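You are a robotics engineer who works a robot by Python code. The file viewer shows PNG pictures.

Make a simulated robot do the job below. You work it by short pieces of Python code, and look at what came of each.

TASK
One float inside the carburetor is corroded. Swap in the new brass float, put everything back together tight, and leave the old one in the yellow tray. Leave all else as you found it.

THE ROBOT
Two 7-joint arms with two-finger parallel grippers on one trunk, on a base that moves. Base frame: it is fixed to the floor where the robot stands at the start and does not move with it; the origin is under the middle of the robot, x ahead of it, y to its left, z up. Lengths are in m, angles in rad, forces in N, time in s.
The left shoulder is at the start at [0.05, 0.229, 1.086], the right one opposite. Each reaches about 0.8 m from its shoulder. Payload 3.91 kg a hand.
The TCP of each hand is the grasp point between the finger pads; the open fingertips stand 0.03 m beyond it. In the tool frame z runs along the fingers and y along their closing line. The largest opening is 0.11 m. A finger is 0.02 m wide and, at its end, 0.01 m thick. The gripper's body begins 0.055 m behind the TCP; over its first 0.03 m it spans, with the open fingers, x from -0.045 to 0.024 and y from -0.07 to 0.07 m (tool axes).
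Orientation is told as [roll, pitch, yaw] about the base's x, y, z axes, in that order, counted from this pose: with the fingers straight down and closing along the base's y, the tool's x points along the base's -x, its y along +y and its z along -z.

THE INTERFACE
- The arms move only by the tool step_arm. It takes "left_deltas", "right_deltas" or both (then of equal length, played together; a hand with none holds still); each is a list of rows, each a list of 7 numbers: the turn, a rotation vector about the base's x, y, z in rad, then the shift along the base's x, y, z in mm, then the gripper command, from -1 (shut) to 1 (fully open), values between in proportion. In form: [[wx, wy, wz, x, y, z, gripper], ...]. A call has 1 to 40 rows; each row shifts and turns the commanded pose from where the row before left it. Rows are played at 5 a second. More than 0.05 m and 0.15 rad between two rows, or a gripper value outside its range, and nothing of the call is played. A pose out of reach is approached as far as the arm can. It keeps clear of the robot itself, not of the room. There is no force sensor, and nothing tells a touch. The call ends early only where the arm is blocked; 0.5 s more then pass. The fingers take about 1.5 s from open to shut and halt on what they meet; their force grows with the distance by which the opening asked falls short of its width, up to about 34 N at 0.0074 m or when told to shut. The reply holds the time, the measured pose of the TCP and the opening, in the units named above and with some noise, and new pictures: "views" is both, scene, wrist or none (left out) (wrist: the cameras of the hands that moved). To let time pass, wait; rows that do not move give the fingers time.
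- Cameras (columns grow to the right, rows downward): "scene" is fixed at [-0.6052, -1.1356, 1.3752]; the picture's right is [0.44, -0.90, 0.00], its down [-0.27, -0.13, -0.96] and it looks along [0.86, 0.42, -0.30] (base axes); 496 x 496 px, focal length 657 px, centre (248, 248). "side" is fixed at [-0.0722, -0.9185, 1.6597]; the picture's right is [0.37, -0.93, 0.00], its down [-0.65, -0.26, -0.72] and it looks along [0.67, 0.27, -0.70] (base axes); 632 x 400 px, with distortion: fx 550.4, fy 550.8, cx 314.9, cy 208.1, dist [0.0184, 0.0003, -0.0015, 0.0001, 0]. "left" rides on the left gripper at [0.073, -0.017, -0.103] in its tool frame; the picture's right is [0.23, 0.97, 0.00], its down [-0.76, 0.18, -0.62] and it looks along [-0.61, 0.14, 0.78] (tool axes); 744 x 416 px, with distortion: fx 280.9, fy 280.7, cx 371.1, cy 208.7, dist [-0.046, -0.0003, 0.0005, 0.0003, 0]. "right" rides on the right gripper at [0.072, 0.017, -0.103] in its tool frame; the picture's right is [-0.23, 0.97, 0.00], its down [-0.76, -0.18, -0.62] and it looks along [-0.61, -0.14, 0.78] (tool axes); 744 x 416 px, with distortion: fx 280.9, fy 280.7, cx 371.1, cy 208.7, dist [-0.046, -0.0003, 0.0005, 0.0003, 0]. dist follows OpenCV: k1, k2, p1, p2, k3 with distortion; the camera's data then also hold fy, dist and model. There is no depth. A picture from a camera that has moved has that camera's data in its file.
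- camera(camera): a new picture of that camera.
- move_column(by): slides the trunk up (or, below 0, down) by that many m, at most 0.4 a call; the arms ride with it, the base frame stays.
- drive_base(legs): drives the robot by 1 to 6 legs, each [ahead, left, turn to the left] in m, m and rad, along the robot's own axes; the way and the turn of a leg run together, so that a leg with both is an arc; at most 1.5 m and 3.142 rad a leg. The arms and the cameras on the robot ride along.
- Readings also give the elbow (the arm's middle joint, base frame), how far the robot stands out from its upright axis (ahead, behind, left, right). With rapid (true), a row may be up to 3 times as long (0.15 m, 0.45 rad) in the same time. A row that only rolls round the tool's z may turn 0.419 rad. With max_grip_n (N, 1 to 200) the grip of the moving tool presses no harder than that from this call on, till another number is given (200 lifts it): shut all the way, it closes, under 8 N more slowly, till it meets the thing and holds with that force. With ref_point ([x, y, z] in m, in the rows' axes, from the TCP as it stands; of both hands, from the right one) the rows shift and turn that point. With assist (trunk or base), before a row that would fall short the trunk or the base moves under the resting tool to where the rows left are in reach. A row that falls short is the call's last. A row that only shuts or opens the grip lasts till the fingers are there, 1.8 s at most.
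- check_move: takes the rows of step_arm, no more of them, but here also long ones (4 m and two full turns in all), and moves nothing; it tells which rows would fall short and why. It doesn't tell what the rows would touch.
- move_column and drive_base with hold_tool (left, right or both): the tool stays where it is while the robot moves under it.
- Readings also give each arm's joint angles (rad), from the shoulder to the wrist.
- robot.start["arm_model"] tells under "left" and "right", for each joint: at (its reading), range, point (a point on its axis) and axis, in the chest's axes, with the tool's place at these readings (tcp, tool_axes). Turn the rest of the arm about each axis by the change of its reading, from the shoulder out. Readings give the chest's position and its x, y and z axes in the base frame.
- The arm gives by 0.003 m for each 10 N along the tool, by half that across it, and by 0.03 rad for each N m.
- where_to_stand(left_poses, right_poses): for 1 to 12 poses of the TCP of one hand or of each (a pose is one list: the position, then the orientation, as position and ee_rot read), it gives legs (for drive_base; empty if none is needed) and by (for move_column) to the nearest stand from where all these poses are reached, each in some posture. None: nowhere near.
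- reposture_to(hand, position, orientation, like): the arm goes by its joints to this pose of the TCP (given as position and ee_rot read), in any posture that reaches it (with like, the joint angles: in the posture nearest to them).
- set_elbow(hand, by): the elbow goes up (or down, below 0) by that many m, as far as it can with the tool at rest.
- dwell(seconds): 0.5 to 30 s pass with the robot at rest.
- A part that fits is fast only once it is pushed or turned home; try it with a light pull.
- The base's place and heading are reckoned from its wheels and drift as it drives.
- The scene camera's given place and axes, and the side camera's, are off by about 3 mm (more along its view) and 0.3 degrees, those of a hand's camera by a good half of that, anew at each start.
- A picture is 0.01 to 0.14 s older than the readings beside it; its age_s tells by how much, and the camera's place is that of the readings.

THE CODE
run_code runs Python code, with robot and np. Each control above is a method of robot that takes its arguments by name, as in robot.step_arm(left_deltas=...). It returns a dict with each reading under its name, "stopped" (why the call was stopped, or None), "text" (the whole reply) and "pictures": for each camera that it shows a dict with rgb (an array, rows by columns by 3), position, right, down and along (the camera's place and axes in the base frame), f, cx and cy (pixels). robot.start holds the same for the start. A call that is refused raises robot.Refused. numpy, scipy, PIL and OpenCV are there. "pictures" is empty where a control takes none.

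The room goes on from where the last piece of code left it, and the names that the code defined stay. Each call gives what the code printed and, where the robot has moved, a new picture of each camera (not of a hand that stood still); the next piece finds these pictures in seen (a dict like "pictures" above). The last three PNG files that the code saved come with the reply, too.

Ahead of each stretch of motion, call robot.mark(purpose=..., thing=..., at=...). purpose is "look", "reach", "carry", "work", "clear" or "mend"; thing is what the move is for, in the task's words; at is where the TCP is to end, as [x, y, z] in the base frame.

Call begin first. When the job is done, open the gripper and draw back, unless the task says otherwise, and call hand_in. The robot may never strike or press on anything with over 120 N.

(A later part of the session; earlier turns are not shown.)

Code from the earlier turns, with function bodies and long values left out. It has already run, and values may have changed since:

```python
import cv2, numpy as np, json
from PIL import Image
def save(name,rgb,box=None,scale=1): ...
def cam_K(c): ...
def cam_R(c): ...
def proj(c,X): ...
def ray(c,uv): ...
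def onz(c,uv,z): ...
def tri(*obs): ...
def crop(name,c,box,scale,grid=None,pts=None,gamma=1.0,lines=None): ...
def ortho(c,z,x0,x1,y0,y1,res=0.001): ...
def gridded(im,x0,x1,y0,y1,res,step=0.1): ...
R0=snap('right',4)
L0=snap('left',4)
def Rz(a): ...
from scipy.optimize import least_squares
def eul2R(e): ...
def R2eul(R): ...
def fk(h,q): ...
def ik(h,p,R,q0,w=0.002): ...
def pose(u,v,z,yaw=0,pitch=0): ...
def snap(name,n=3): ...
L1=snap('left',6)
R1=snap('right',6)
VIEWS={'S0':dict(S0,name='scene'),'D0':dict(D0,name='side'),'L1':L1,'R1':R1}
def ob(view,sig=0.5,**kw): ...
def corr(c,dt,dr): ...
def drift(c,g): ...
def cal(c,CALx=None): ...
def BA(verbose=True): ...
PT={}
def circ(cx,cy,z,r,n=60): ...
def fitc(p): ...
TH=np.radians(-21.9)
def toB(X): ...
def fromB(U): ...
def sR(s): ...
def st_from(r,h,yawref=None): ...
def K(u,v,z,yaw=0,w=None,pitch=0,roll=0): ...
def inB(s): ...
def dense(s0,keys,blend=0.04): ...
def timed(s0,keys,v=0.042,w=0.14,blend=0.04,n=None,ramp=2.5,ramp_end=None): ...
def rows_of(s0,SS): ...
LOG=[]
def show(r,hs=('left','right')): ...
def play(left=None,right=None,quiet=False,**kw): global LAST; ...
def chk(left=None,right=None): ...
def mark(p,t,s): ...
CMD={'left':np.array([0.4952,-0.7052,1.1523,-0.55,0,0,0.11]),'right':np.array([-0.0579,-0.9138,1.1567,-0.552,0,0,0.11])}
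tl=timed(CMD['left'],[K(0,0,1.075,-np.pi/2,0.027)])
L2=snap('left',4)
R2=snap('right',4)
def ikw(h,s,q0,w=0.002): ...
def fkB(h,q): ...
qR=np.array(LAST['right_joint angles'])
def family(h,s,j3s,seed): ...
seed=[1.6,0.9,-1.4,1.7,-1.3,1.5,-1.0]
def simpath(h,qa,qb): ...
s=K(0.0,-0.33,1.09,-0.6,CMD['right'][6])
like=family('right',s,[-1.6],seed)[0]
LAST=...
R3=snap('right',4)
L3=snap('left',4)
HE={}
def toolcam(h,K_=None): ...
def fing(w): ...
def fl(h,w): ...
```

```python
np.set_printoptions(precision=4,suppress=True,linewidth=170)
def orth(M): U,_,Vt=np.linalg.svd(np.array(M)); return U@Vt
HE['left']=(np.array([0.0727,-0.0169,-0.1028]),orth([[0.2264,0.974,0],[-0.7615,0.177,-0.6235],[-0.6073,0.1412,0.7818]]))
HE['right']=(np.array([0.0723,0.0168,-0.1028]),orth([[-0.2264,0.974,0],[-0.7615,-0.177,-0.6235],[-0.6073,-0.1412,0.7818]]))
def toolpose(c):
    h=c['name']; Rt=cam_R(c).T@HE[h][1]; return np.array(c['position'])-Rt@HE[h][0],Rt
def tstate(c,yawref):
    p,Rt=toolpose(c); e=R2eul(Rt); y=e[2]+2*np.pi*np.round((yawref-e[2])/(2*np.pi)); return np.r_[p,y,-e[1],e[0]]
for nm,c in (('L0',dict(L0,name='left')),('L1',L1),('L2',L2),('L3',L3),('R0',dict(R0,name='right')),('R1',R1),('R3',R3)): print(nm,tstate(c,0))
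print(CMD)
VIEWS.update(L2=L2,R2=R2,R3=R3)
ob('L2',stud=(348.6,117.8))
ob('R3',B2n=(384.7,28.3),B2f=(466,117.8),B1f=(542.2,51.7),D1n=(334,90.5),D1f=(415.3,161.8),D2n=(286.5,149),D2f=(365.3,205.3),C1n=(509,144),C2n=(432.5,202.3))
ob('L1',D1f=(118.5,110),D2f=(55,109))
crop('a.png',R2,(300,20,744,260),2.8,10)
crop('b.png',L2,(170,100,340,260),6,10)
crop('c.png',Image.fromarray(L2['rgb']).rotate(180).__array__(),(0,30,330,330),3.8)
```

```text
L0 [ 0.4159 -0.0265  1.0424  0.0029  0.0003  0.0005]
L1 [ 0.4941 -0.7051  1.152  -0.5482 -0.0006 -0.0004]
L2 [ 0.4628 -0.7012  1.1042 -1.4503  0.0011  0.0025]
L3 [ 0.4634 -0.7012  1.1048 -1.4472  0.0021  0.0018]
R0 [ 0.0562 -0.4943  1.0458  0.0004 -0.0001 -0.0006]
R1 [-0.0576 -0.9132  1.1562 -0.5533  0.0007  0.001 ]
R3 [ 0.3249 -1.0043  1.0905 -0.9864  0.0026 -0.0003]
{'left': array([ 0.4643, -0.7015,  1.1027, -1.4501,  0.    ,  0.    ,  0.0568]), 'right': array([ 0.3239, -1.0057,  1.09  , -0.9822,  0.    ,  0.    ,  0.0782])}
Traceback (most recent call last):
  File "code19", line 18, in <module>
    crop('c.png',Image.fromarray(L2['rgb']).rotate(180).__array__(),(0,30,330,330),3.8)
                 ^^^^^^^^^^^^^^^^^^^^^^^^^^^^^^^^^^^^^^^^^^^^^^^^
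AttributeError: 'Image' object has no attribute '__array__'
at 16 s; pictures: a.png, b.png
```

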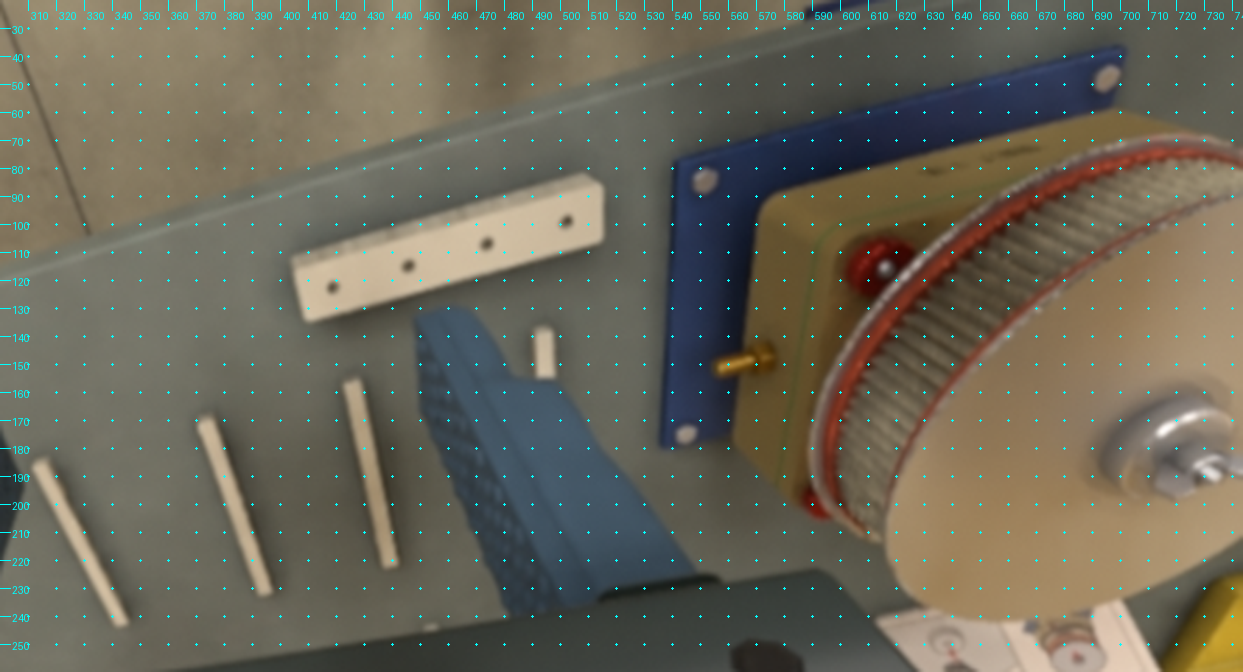

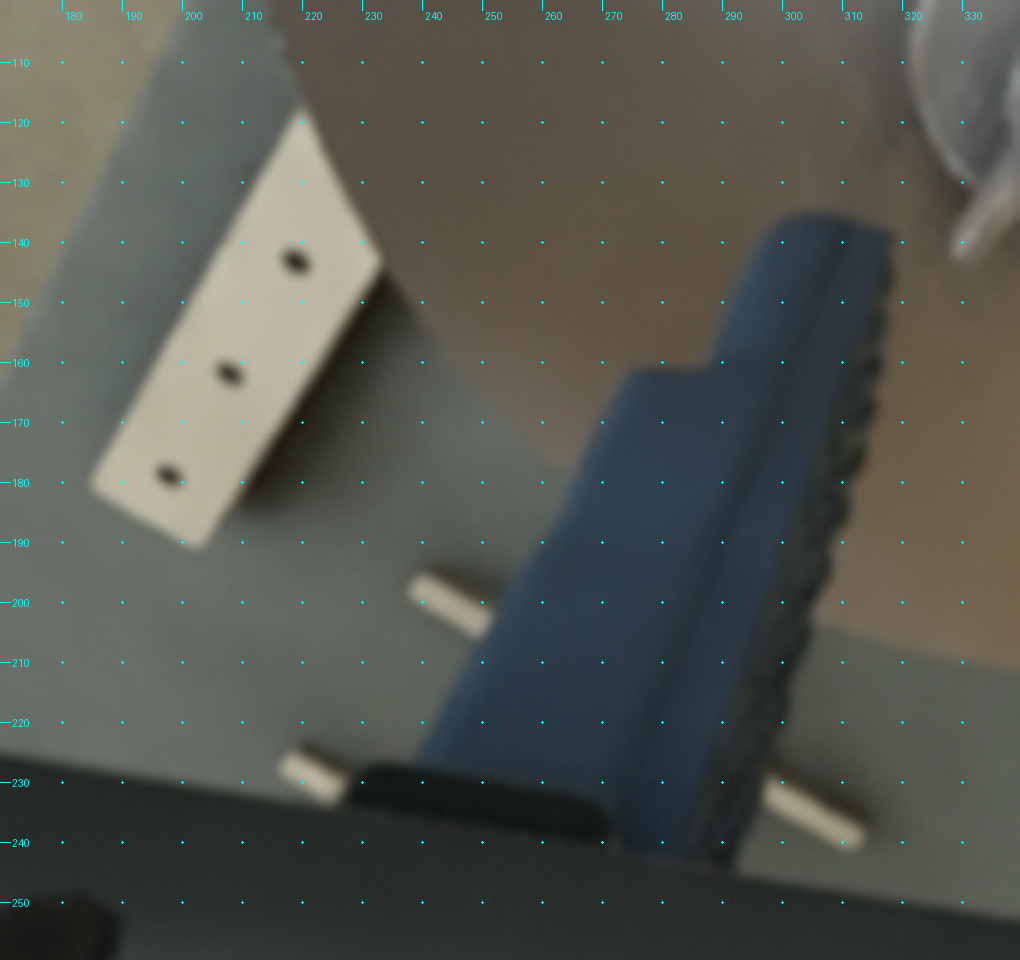

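```python
ob('R2',boltF=(551.6,84.3),boltL=(695.3,47.7),boltR=(545,174.8),nutF=(616.2,115.8),stud=(732,187.3),hole4=(418.8,122.3),hole3=(445.7,114.6),hole2=(473.8,106.8),hole1=(502.3,98.9),B1n=(494.1,137.8),B2n=(425.7,156),B2f=(439.4,222),D1n=(373,169.8),D1f=(394.4,232),D2n=(313.6,185.3),D2f=(343,243))
ob('L2',hole2=(218.9,143.2),hole3=(207.8,161.9),hole4=(197.7,178.8),B2n=(238.8,197.3),D1n=(217.3,227),B2f=(312.6,239.7))
ob('S0',hole1=(328.4,383.7),hole2=(347.6,393.1),hole3=(367.4,402.9))
BA()
crop('c.png',np.ascontiguousarray(L2['rgb'][::-1,::-1]),(0,30,330,330),3.8)
```

```text
('S0', {'boltL': (0.2, -0.3), 'boltF': (0.1, -0.1), 'boltR': (0.4, -0.1), 'stud': (0.2, 0.7), 'nutF': (0.0, -0.2), 'A1n': (-0.6, 0.1), 'A1f': (0.3, -0.0), 'A2n': (-0.4, 0.3), 'A2f': (0.2, 0.0), 'B1n': (0.0, -0.1), 'B1f': (-0.1, -0.3), 'B2f': (-0.1, -0.2), 'C1n': (0.4, 0.8), 'B2n': (-0.6, 0.4), 'D1n': (0.2, 0.0), 'hole4': (0.0, -0.2), 'hole1': (-0.0, -0.0), 'hole2': (-0.3, -0.2), 'hole3': (-0.1, -0.1)})
('D0', {'boltL': (-0.1, -0.2), 'boltF': (-0.0, -0.2), 'boltR': (-0.1, -0.1), 'stud': (0.1, 0.4), 'nutF': (0.3, -0.5), 'A1n': (0.1, 0.4), 'A1f': (-0.1, 0.0), 'A2n': (-0.3, 0.5), 'A2f': (0.1, -0.4), 'B1n': (-0.4, 0.6), 'B1f': (0.0, -0.6), 'B2f': (0.0, -0.5), 'C1n': (0.0, 0.0), 'C2n': (0.3, 0.5)})
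('L1', {'stud': (0.3, -0.0), 'A2n': (-0.1, 0.5), 'A2f': (0.1, -0.3), 'A1n': (-0.0, 0.3), 'A1f': (0.1, -0.0), 'B1f': (-0.4, -0.2), 'B2f': (-0.2, -0.1), 'C2n': (0.6, -0.3), 'D2n': (-0.5, -0.0), 'D1f': (-0.2, 0.3), 'D2f': (0.1, 0.0)})
('R1', {'boltL': (-0.2, -0.5), 'boltF': (-0.2, -0.4), 'nutF': (-0.6, -0.0), 'stud': (0.2, 0.4), 'hole4': (0.1, -0.0), 'B2n': (0.8, -0.1), 'D1n': (0.7, 0.3), 'D2n': (0.3, -0.1)})
('L2', {'stud': (-0.2, -0.3), 'hole2': (0.2, 0.2), 'hole3': (0.2, 0.1), 'hole4': (0.2, 0.2), 'B2n': (0.0, -0.1), 'D1n': (-0.0, -0.2), 'B2f': (0.1, 0.1)})
('R2', {'boltF': (-0.1, -0.1), 'boltL': (-0.1, -0.0), 'boltR': (-0.0, -0.4), 'nutF': (0.0, -0.5), 'stud': (0.0, 1.3), 'hole4': (-0.2, -0.4), 'hole3': (-0.1, -0.2), 'hole2': (-0.3, -0.2), 'hole1': (-0.0, 0.0), 'B1n': (0.1, 0.7), 'B2n': (-0.1, 0.3), 'B2f': (-0.1, -0.0), 'D1n': (-0.2, 0.3), 'D1f': (0.3, -0.2), 'D2n': (0.2, 0.3), 'D2f': (0.4, 0.1)})
('R3', {'B2n': (-0.1, 0.4), 'B2f': (-0.3, -0.1), 'B1f': (-0.0, -0.0), 'D1n': (-0.1, -0.3), 'D1f': (-0.1, -0.1), 'D2n': (0.1, -0.1), 'D2f': (-0.4, 0.1), 'C1n': (0.3, -0.3), 'C2n': (0.2, 0.1)})
scene [-0.2  0.2  0.7 -5.3  0.7  2.8]
side [ 0.1 -0.4 -2.1 -0.5  0.8 -4.2]
left [ 0.3 -0.7 -0.4  0.7 -1.8  0.9]
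right [-1.2  0.7  0.9 -0.5  0.5 -2.2]
g [-0.2  1.6  3.2]
A1f [ 0.777  -0.283   0.8311] [0.1509 0.5095 0.8311] [2.1 2.3 1.7]
A1n [ 0.6291 -0.225   0.8313] [-0.008   0.5082  0.8313] [1.7 2.4 1.6]
A2f [ 0.7246 -0.4129  0.8311] [0.1506 0.3695 0.8311] [1.9 1.8 1.7]
A2n [ 0.577  -0.3544  0.8314] [-0.0081  0.3687  0.8314] [1.5 1.8 1.6]
B1f [ 0.5037 -0.9176  0.8308] [ 0.1339 -0.1812  0.8308] [1.1 0.9 1.6]
B1n [ 0.365  -0.8618  0.8311] [-0.0156 -0.1812  0.8311] [1.2 0.9 1.6]
B2f [ 0.4622 -1.0195  0.8309] [ 0.1335 -0.2913  0.8309] [1.  1.  1.6]
B2n [ 0.3237 -0.9635  0.8313] [-0.016  -0.2909  0.8313] [1.  0.9 1.6]
C1n [ 0.54   -1.0294  0.8315] [ 0.2093 -0.2714  0.8315] [1.3 1.1 1.7]
C2n [ 0.4881 -1.16    0.8314] [ 0.2099 -0.4119  0.8314] [1.2 1.3 1.6]
D1f [ 0.4286 -1.1029  0.8311] [ 0.1334 -0.3811  0.8311] [1.1 1.2 1.6]
D1n [ 0.2898 -1.0471  0.8311] [-0.0162 -0.3812  0.8311] [1.  1.  1.6]
D2f [ 0.3874 -1.2049  0.8311] [ 0.1332 -0.4911  0.8311] [1.1 1.5 1.6]
D2n [ 0.2488 -1.148   0.8309] [-0.0166 -0.4901  0.8309] [1.1 1.3 1.6]
boltF [ 0.3378 -0.7621  0.8322] [-0.078  -0.0988  0.8322] [1.5 1.  2.1]
boltL [ 0.4119 -0.5797  0.8319] [-0.0773  0.098   0.8319] [1.8 1.5 2.2]
boltR [ 0.4832 -0.8198  0.8311] [ 0.0785 -0.0981  0.8311] [2.1 1.1 2.4]
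hole1 [ 0.3092 -0.8279  0.8411] [-0.08   -0.1705  0.8411] [1.6 1.  2.1]
hole2 [ 0.2935 -0.8652  0.8418] [-0.0806 -0.211   0.8418] [1.  0.9 1.6]
hole3 [ 0.2783 -0.9023  0.842 ] [-0.0808 -0.2511  0.842 ] [1.  0.9 1.6]
hole4 [ 0.2633 -0.9391  0.8422] [-0.0811 -0.2908  0.8422] [1.1 0.9 1.6]
nutF [ 0.36   -0.7446  0.9338] [-0.0639 -0.0743  0.9338] [1.6 1.1 1.9]
stud [ 0.4466 -0.6995  1.0236] [-0.0004 -0.0001  1.0236] [0.7 0.7 1.4]
at 16 s; pictures: c.png
```

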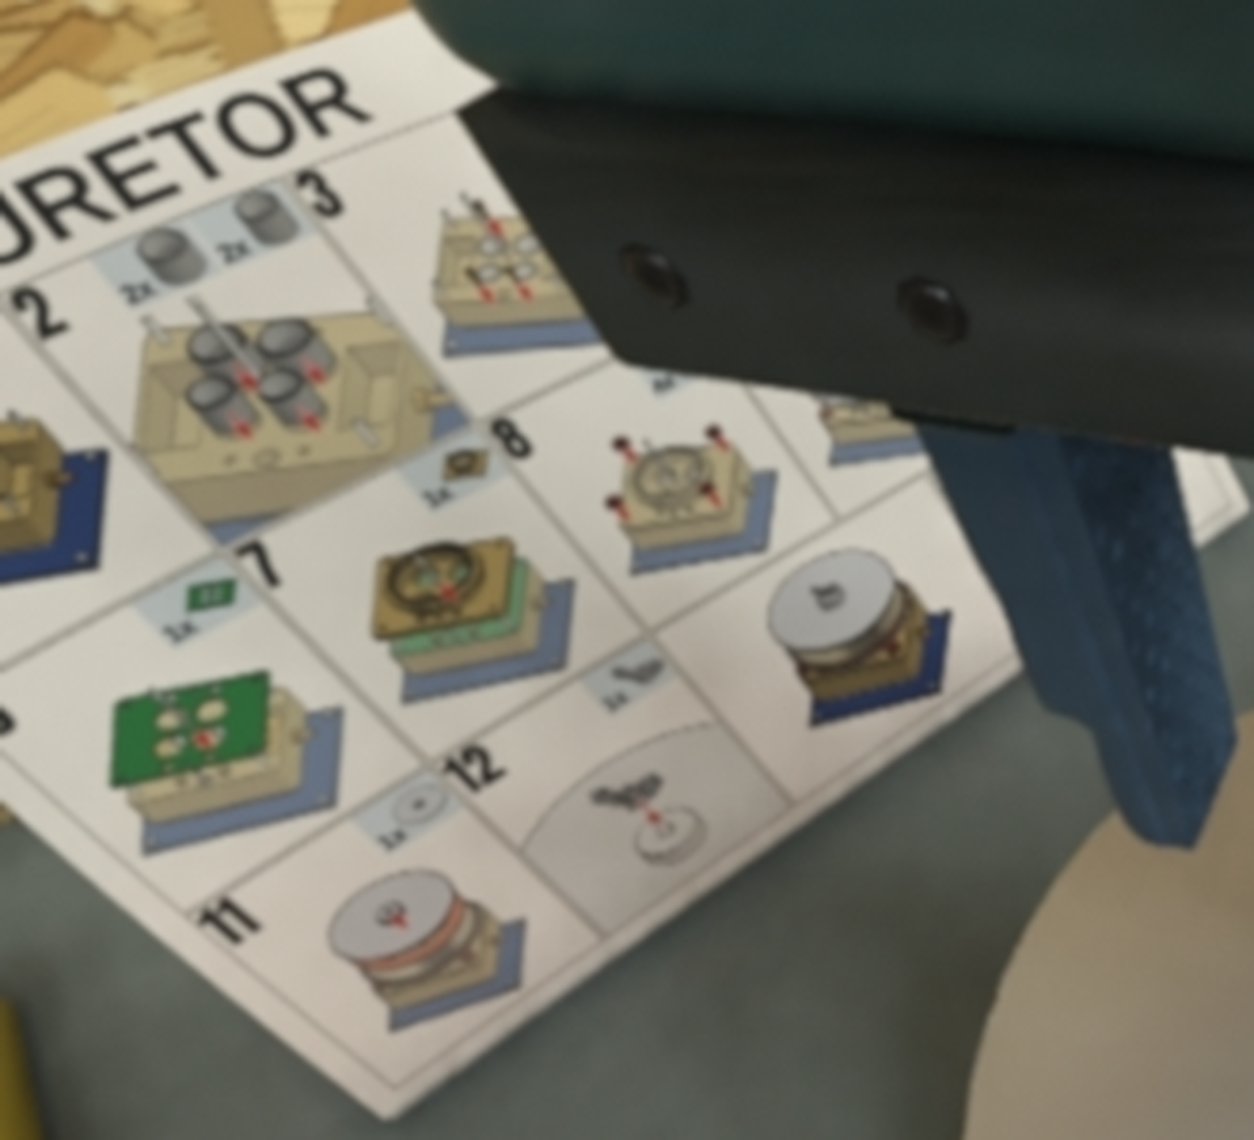

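```python
WV={}
def play(left=None,right=None,quiet=False,**kw):
    global LAST
    tr={h:np.atleast_2d(x) for h,x in (('left',left),('right',right)) if x is not None}
    n=max(len(x) for x in tr.values())
    for h in tr: tr[h]=np.r_[tr[h],np.repeat(tr[h][-1:],n-len(tr[h]),0)]
    for i in range(0,n,40):
        a={h+'_deltas':rows_of(CMD[h],tr[h][i:i+40]) for h in tr}
        r=robot.step_arm(**a,views='wrist',**kw); LAST=r
        for h in tr:
            CMD[h]=tr[h][i:i+40][-1].copy()
            if h in r['pictures']: WV[h]=dict(r['pictures'][h],name=h)
        LOG.append((r['clock'],{h:(CMD[h].copy(),st_from(r,h,CMD[h][3]),tstate(WV[h],CMD[h][3]) if h in WV else None) for h in tr}))
        if r['stopped'] or 'out of reach' in r['text']:
            print(r['text']); globals()['PLAYED']={h:tr[h][i:i+40] for h in tr}; raise RuntimeError('stopped')
    if not quiet: show(r,tuple(tr))
    return r
def show(r,hs=('left','right')):
    for h in hs:
        m=st_from(r,h,CMD[h][3]); e=m-CMD[h]
        s=f"t{r['clock']} {h} cmdB {inB(CMD[h])[:6].round(4)} w {m[6]} | read err mm {(e[:3]@Rz(TH)*1000).round(1)} mrad {(e[3:6]*1000).round(0)}"
        if h in r['pictures']:
            e=tstate(dict(r['pictures'][h],name=h),CMD[h][3])-CMD[h][:6]; s+=f" | cam err {(e[:3]@Rz(TH)*1000).round(1)} {(e[3:6]*1000).round(0)}"
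        print(s); print('     q',r[h+'_joint angles'],'elb',toB(r[h+'_elbow']).round(2))
def hold(h,w=None,n=1):
    s=CMD[h].copy()
    if w is not None: s[6]=w
    return np.repeat(s[None],n,0)
def chk(left=None,right=None):
    tr={h:np.atleast_2d(x) for h,x in (('left',left),('right',right)) if x is not None}
    n=max(len(x) for x in tr.values())
    idx=np.unique(np.linspace(0,n-1,min(n,40)).round().astype(int))
    a={h+'_deltas':rows_of(CMD[h],np.r_[x,np.repeat(x[-1:],n-len(x),0)][idx]) for h,x in tr.items()}
    t=robot.check_move(**a)['text']; ok=t.strip()=='every row is in reach'
    if not ok: print('CHECK:',t)
    return ok
CMD['left'][:3]=tstate(L3,-1.45)[:3]
tl=timed(CMD['left'],[K(-0.0003,0,1.072,-np.pi/2,0.027),K(-0.0003,0,1.0435,-np.pi/2)],v=0.02,blend=0.008)
print(len(tl))
if chk(left=tl):
    mark('reach','wing nut',tl[-1]); r=play(left=tl); print(r['text'])
    L4=snap('left',3); S2=snap('scene',4); D2=snap('side',4)
    crop('a.png',L4,(290,90,450,230),7,10,pts=proj(cal(L4),[PT['stud']]),gamma=0.8)
    crop('b.png',S2,(255,215,330,275),14,10)
```

```text
8
t17.8 left cmdB [-0.0003 -0.      1.0435 -1.5708  0.      0.    ] w 0.0272 | read err mm [-0.1 -0.3 -2.7] mrad [-4. -0.  2.] | cam err [-0.8 -0.6 -2.4] [-4. -2. -0.]
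     q [1.761, 0.134, -1.66, 1.728, -1.395, 1.482, -2.971] elb [0.03 0.3  1.25]
clock: 17.8
left_position: [0.4465, -0.6996, 1.0408]
left_ee_rot: [0.002, 0.0, -1.957]
left_width: 0.0272
left_joint angles: [1.761, 0.134, -1.66, 1.728, -1.395, 1.482, -2.971]
left_elbow: [0.588, -0.4361, 1.2534]
right_position: [0.3238, -1.006, 1.0901]
right_ee_rot: [0.001, -0.003, -0.987]
right_width: 0.0782
right_joint angles: [1.806, 1.232, -1.599, 1.791, -1.452, 1.74, -2.14]
right_elbow: [0.0287, -0.9881, 1.2248]
left joints allow a turn about the tool's z of: [0.0, -6.283]
trunk travel left (down, up): [-0.416, 0.087]
robot x, y, heading: [0.1565, -0.4606, -0.548]
stands out: [0.476, 0.295, 0.3, 0.576]
chest position: [0.1541, -0.4634, 1.1982]
chest axes: [[0.8516, -0.5242, 0.0], [0.5242, 0.8516, 0.0], [0.0, 0.0, 1.0]]
at 18 s; pictures: scene, left, side, a.png, b.png
```

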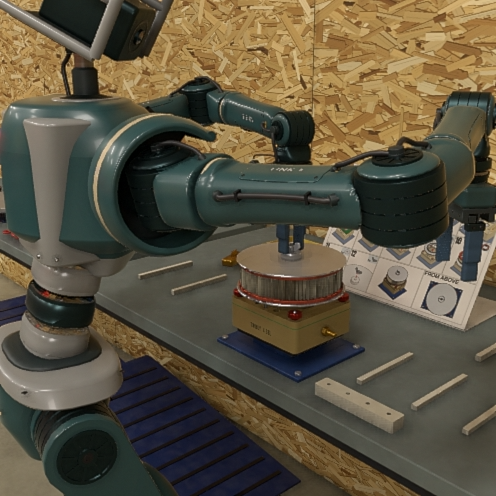

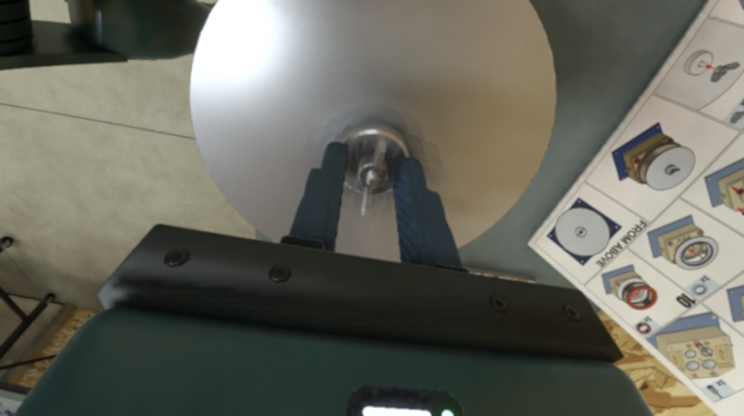

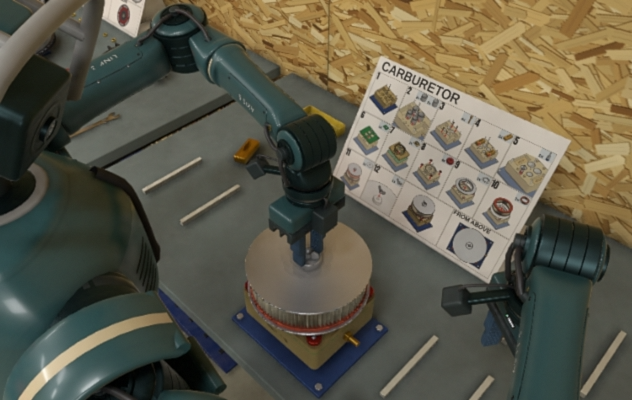

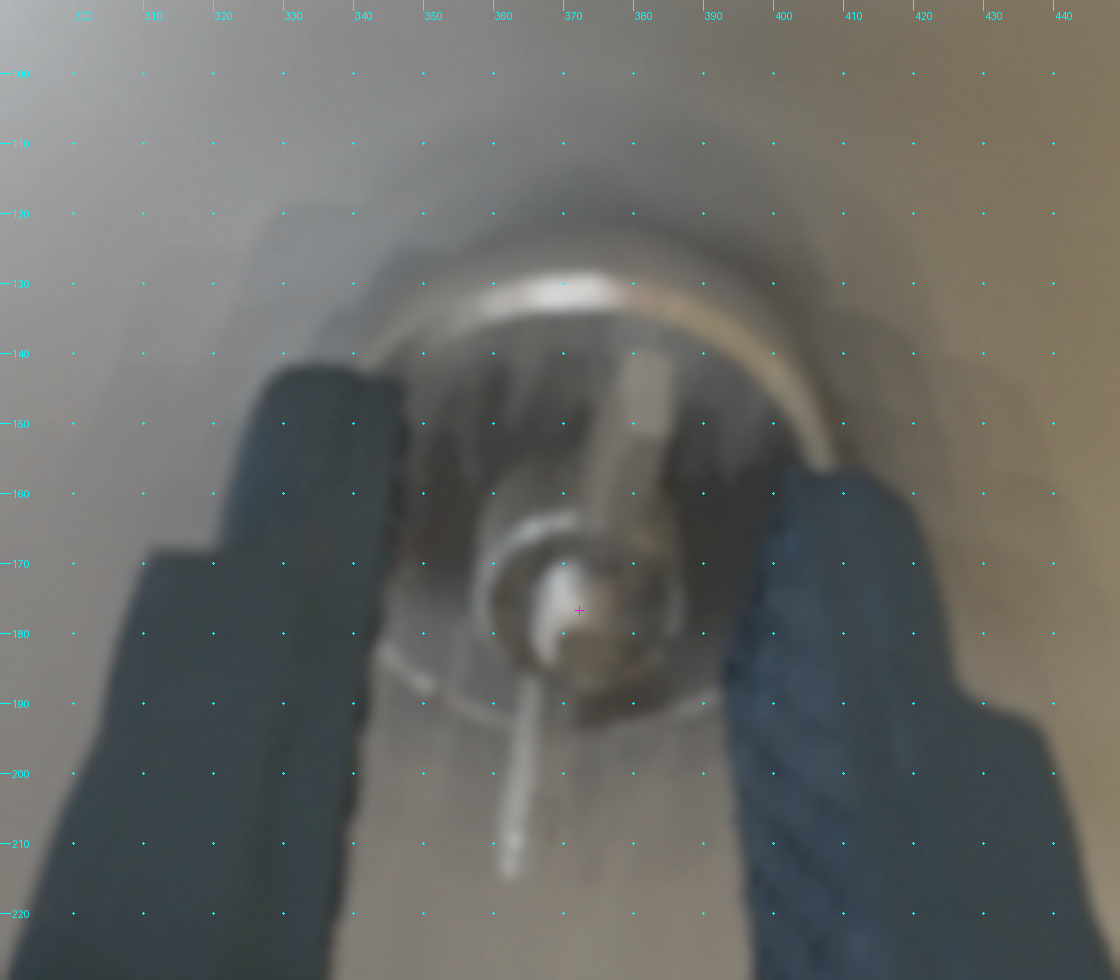

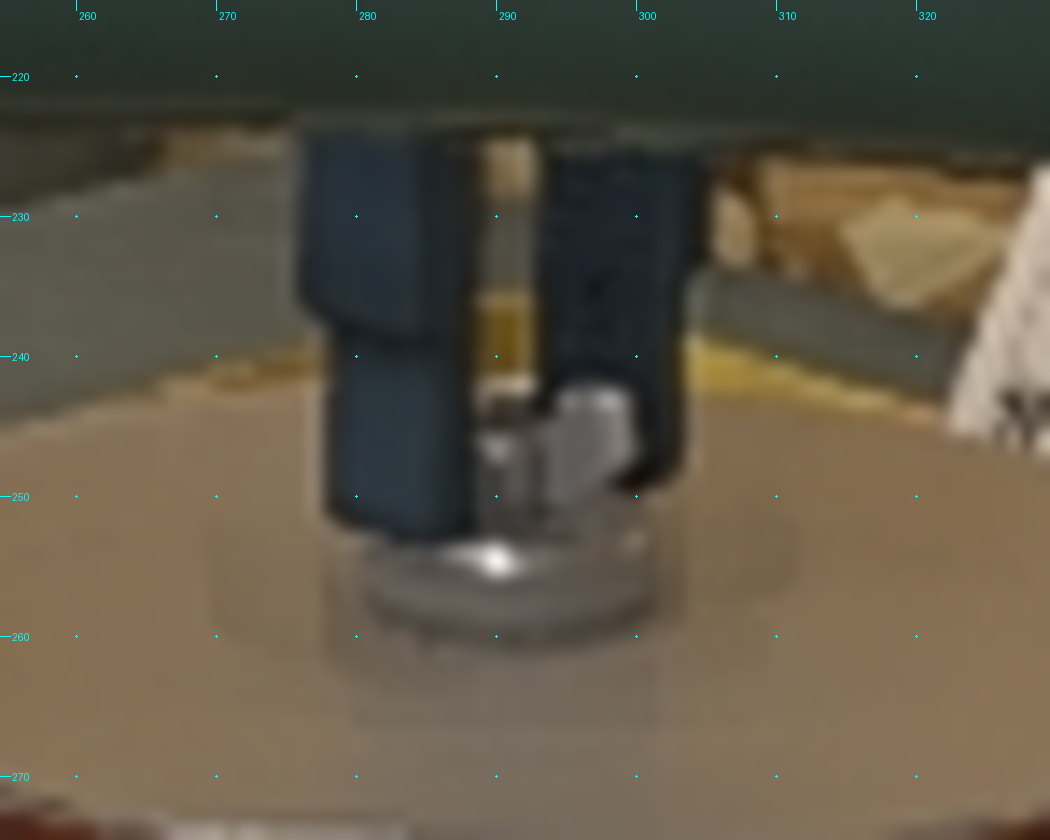

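```python
CMD['left'][:3]+=Rz(TH)@np.array([-0.0005,-0.0003,-0.002])
def turn(h,d,dz=0,w=0.40,ramp=2.0,ramp_end=None):
    s=CMD[h].copy(); s[3]+=d; s[2]+=dz
    return timed(CMD[h],[s],w=w,ramp=ramp,ramp_end=ramp_end)
mark('work','wing nut (unscrew)',CMD['left'])
r=play(left=hold('left',0.0))
L5=snap('left',2)
r=play(left=turn('left',np.pi/2,0,w=0.25))
L6=snap('left',2)
def pair(name,cs,box,scale,gamma=0.8,**kw):
    ims=[]
    for c in cs:
        crop('tmp.bmp',c,box,scale,10,gamma=gamma,**kw); ims.append(np.array(Image.open('tmp.bmp')))
    Image.fromarray(np.concatenate(ims,1)).save(name)
pair('a.png',[L5,L6],(325,115,425,225),6)
```

```text
t18.6 left cmdB [-0.0008 -0.0003  1.0415 -1.5708  0.      0.    ] w 0.013 | read err mm [ 0.9  0.  -0.6] mrad [-4. -0.  2.] | cam err [ 0.3 -0.2 -0.3] [-4. -2.  1.]
     q [1.761, 0.136, -1.66, 1.728, -1.396, 1.482, -2.971] elb [0.03 0.3  1.25]
t20.8 left cmdB [-0.0008 -0.0003  1.0415  0.      0.      0.    ] w 0.013 | read err mm [ 0.6 -0.4 -0.4] mrad [4. 1. 3.] | cam err [ 0.4 -0.2  1. ] [ 3. -2.  4.]
     q [1.861, 0.12, -1.754, 1.723, -1.304, 1.389, -1.417] elb [0.03 0.29 1.28]
at 21 s; pictures: scene, left, side, a.png
```

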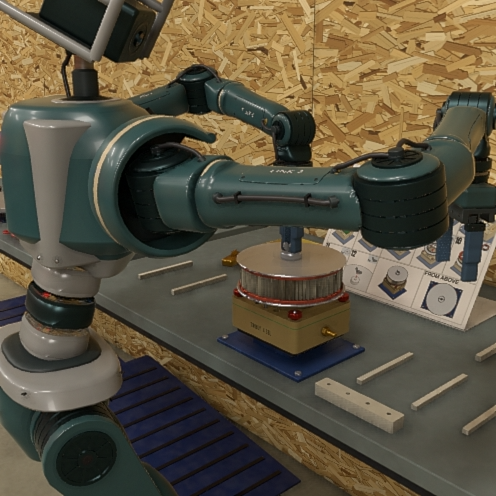

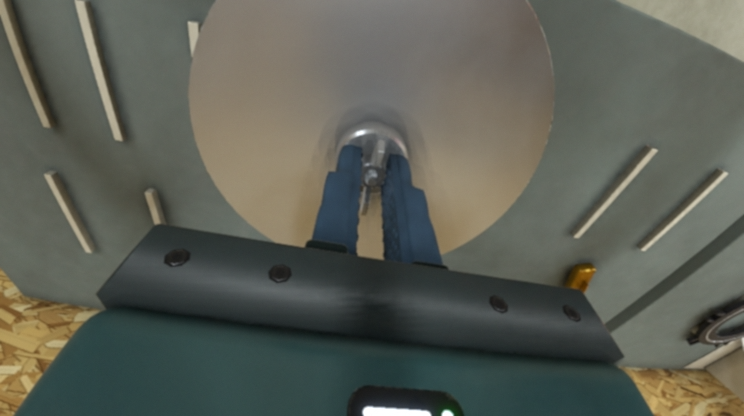

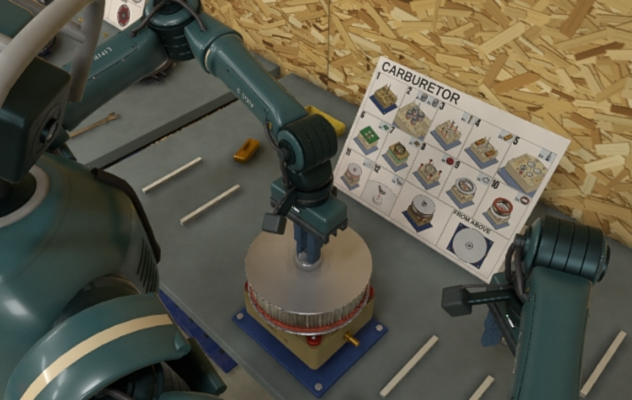

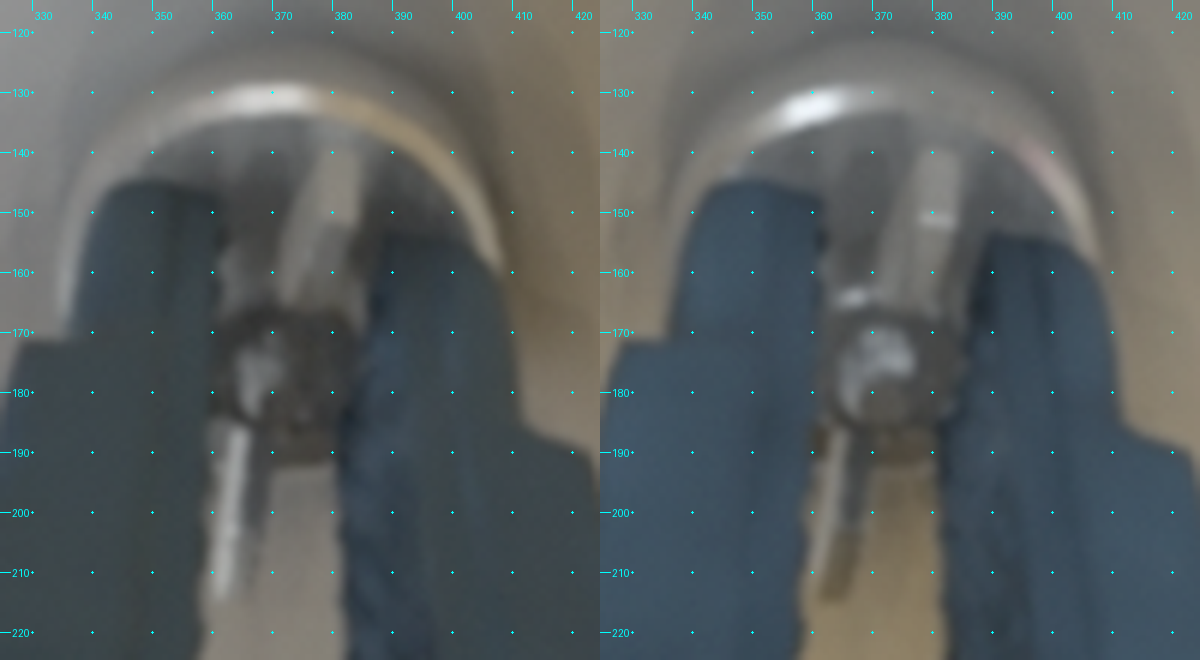

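```python
tl=turn('left',1.5*np.pi,0.003)
ok=chk(left=tl); print(ok,len(tl))
if not ok: tl=turn('left',4.3,0.003)
try:
    r=play(left=tl)
except robot.Refused as e:
    print('refused',e); r=play(left=tl,rapid=True)
print(r['text'])
L7=snap('left',2); S3=snap('scene',4)
pair('a.png',[L5,L7],(325,115,425,225),6)
pair('b.png',[S2,S3],(268,222,313,268),13)
```

```text
True 14
t23.9 left cmdB [-0.0008 -0.0003  1.0445  4.7124  0.      0.    ] w 0.013 | read err mm [ 0.6  0.  -2.7] mrad [3. 4. 2.] | cam err [ 0.3  0.  -0.9] [1. 4. 1.]
     q [2.4, -0.143, -2.299, 1.731, -0.6, 0.874, 2.904] elb [-0.07  0.23  1.41]
clock: 23.9
left_position: [0.4467, -0.6997, 1.0418]
left_ee_rot: [0.002, -0.004, -1.95]
left_width: 0.013
left_joint angles: [2.4, -0.143, -2.299, 1.731, -0.6, 0.874, 2.904]
left_elbow: [0.4701, -0.4584, 1.4111]
right_position: [0.3242, -1.0062, 1.0899]
right_ee_rot: [0.001, -0.003, -0.987]
right_width: 0.0782
right_joint angles: [1.812, 1.23, -1.597, 1.787, -1.449, 1.747, -2.14]
right_elbow: [0.027, -0.9911, 1.2237]
left joints allow a turn about the tool's z of: [6.283, -0.524]
trunk travel left (down, up): [-0.416, 0.087]
robot x, y, heading: [0.1565, -0.4606, -0.548]
stands out: [0.477, 0.295, 0.295, 0.576]
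chest position: [0.1544, -0.4628, 1.1945]
chest axes: [[0.8516, -0.5242, -0.0005], [0.5242, 0.8516, 0.0001], [0.0004, -0.0004, 1.0]]
at 24 s; pictures: scene, left, side, a.png, b.png
```

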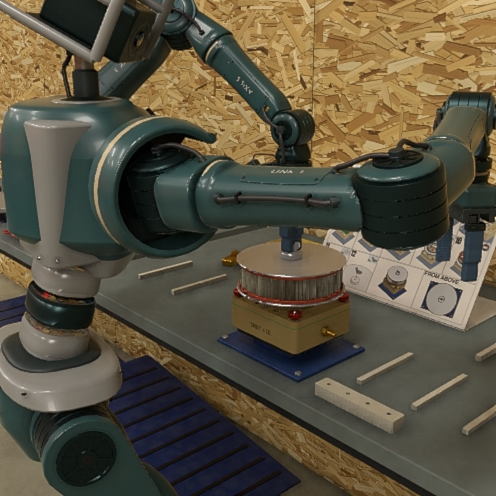

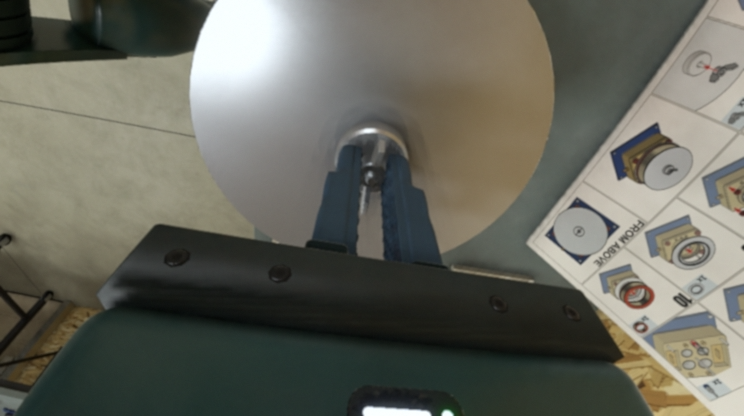

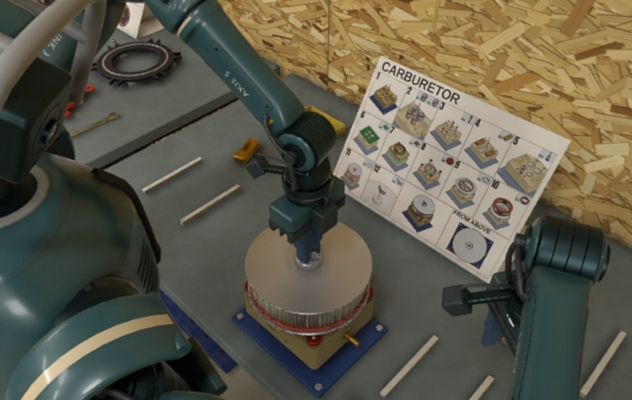

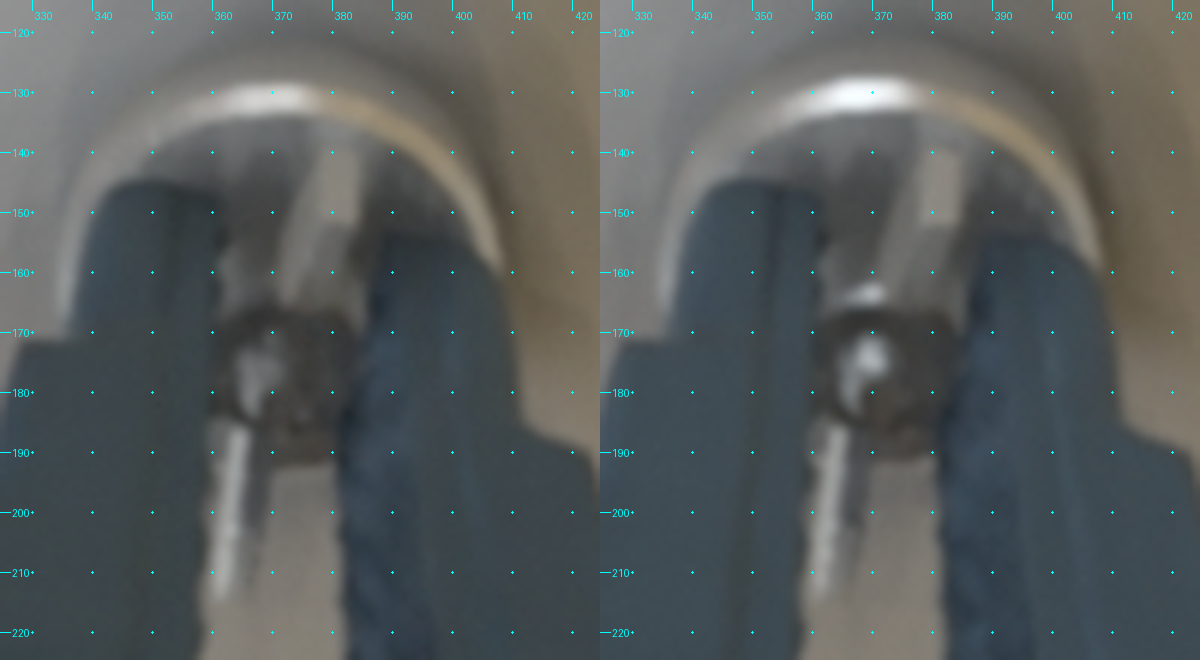

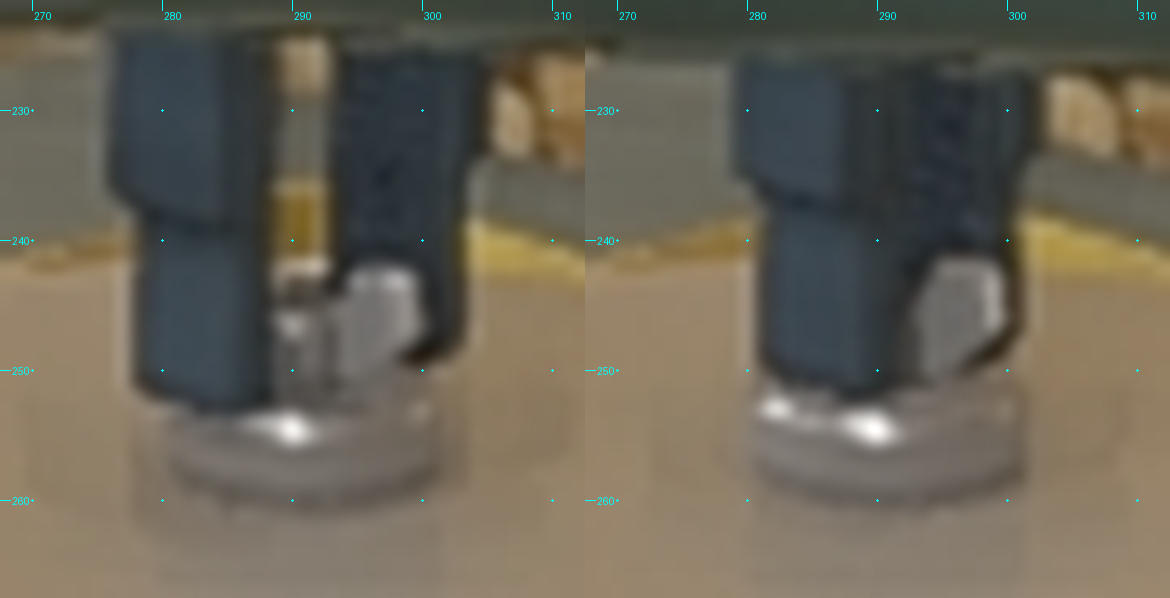

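```python
from scipy.ndimage import map_coordinates, gaussian_filter
def edges(c,uv,nrm,rng=4,feat=None,sign=0):
    im=c['rgb'].astype(float); ts=np.arange(-rng,rng+.01,.25); out=[];st=[]
    ch=[im[...,k] for k in range(3)] if feat is None else [feat(im)]
    tg=np.c_[-nrm[:,1],nrm[:,0]]; G=0
    for I in ch:
        pr=0
        for o in(-1,0,1):
            q=uv[:,None]+nrm[:,None]*ts[None,:,None]+tg[:,None]*o
            pr=pr+map_coordinates(I,[q[...,1],q[...,0]],order=3,mode='nearest')/3
        g=gaussian_filter(pr,(0,2.5),order=(0,1),mode='nearest')*4
        G=G+(g**2 if sign==0 else np.maximum(sign*g,0)**2)
    G=np.sqrt(G); i=np.clip(G.argmax(1),1,len(ts)-2); j=np.arange(len(uv))
    a,b,d=G[j,i-1],G[j,i],G[j,i+1]; t=ts[i]+.25*np.clip(.5*(a-d)/(a-2*b+d-1e-9),-1,1)
    return uv+nrm*t[:,None],b*(np.abs(t)<rng-.4)
def inimg(c,uv): return (uv[:,0]>4)&(uv[:,0]<c['rgb'].shape[1]-5)&(uv[:,1]>4)&(uv[:,1]<c['rgb'].shape[0]-5)
def circ_edges(c,cx,cy,z,r,ok=None,n=120,rng=4,thr=3,**kw):
    X=circ(cx,cy,z,r,n+1)[:-1]; uv=proj(c,X); t=np.roll(uv,-1,0)-np.roll(uv,1,0); t/=np.linalg.norm(t,axis=1)[:,None]
    nr=np.c_[t[:,1],-t[:,0]]; nr*=np.sign(((uv-uv.mean(0))*nr).sum(1))[:,None]
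    m=inimg(c,uv)
    if ok is not None: m&=ok(uv)
    e,s=edges(c,uv[m],nr[m],rng,**kw); return e[s>thr]
def rays(c,uv):
    p=cv2.undistortPointsIter(np.array(uv,float)[:,None],cam_K(c),np.array(c.get('dist',np.zeros(5)),float),None,None,(3,50,1e-10))[:,0]
    return np.c_[p,np.ones(len(p))]@cam_R(c)
def planez(c,uv,z):
    v=rays(c,uv); o=np.array(c['position']); return o+v*((z-o[2])/v[:,2])[:,None]
def fit_circle(c,e,x0,r=None,z=None):
    def f(x):
        zz=x[2] if z is None else z; rr=r if z is None else (x[2] if r is None else r)
        return (np.linalg.norm(planez(c,e,zz)[:,:2]-x[:2],axis=1)-rr)*1000
    s=least_squares(f,x0,loss='soft_l1',f_scale=0.3,x_scale=1e-3); return s.x,np.median(np.abs(s.fun))
okrim=lambda uv:(uv[:,1]<205)&((uv[:,0]<280)|(uv[:,0]>470))
for nm,c in (('L4',L4),('L5',L5),('L6',L6),('L7',L7)):
    cc=cal(c); e=circ_edges(cc,0.447,-0.6995,0.999,0.1,okrim); x,res=fit_circle(cc,e,[0.447,-0.6995,0.999],r=0.1)
    p,Rt=toolpose(c); tip=p+Rt@[0,0,0.025]
    print(nm,len(e),toB(x),res.round(2),'tip rel',((tip-x)@Rz(TH)*1000).round(2))
```

```text
L4 46 [-0.0002 -0.001   0.9984] 0.15 tip rel [-0.81  0.49 17.7 ]
L5 46 [-0.0002 -0.001   0.9983] 0.1 tip rel [-0.27  0.49 17.88]
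L6 46 [-0.0001 -0.0001  0.9996] 0.13 tip rel [-0.29 -0.31 17.95]
L7 46 [-0.0001 -0.001   0.9998] 0.07 tip rel [-0.37  0.58 18.81]
at 24 s; pictures: none, as the robot has not moved
```

```python
def lidrel(c):
    cc=cal(c); e=circ_edges(cc,0.447,-0.6995,0.999,0.1,okrim,rng=6); x,res=fit_circle(cc,e,[0.447,-0.6995,0.999],r=0.1)
    p,Rt=toolpose(c); tip=p+Rt@[0,0,0.025]; o=(tip-x)@Rz(TH)*1000
    print('   lid',toB(x),res.round(2),'tip rel',o.round(2)); return o
def wing_cycle(zg,pull=0.003):
    play(left=hold('left',0.052),quiet=True)
    play(left=turn('left',-2*np.pi,zg-CMD['left'][2],w=0.41,ramp=1.5))
    play(left=hold('left',0.0),quiet=True); a=lidrel(snap('left',1))
    play(left=turn('left',2*np.pi,pull,w=0.41,ramp=1.5)); b=lidrel(snap('left',1)); return b[2]-a[2]
print(wing_cycle(1.0425))
L8=snap('left',2); S4=snap('scene',4)
pair('a.png',[L7,L8],(325,115,425,225),6)
pair('b.png',[S3,S4],(268,222,313,268),13)
```

```text
t28.4 left cmdB [-0.0008 -0.0003  1.0425 -1.5708  0.      0.    ] w 0.0521 | read err mm [0.6 0.  0.1] mrad [-3.  3. -4.] | cam err [-1.   1.2 -0.5] [-2.  1. -4.]
     q [1.744, 0.14, -1.637, 1.728, -1.405, 1.501, -2.971] elb [0.04 0.3  1.25]
   lid [-0.0013  0.0004  0.9975] 0.09 tip rel [-0.29  0.46 19.38]
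t33.1 left cmdB [-0.0008 -0.0003  1.0455  4.7124  0.      0.    ] w 0.0131 | read err mm [ 0.8  0.5 -0.8] mrad [-1.  2.  3.] | cam err [ 0.3  0.9 -1. ] [-1. -0.  1.]
     q [2.389, -0.131, -2.285, 1.728, -0.621, 0.89, 2.916] elb [-0.07  0.24  1.41]
   lid [-0.0001  0.0001  0.9991] 0.12 tip rel [-0.37  0.51 20.36]
0.9810786756866428
at 33 s; pictures: scene, side, a.png, b.png
```

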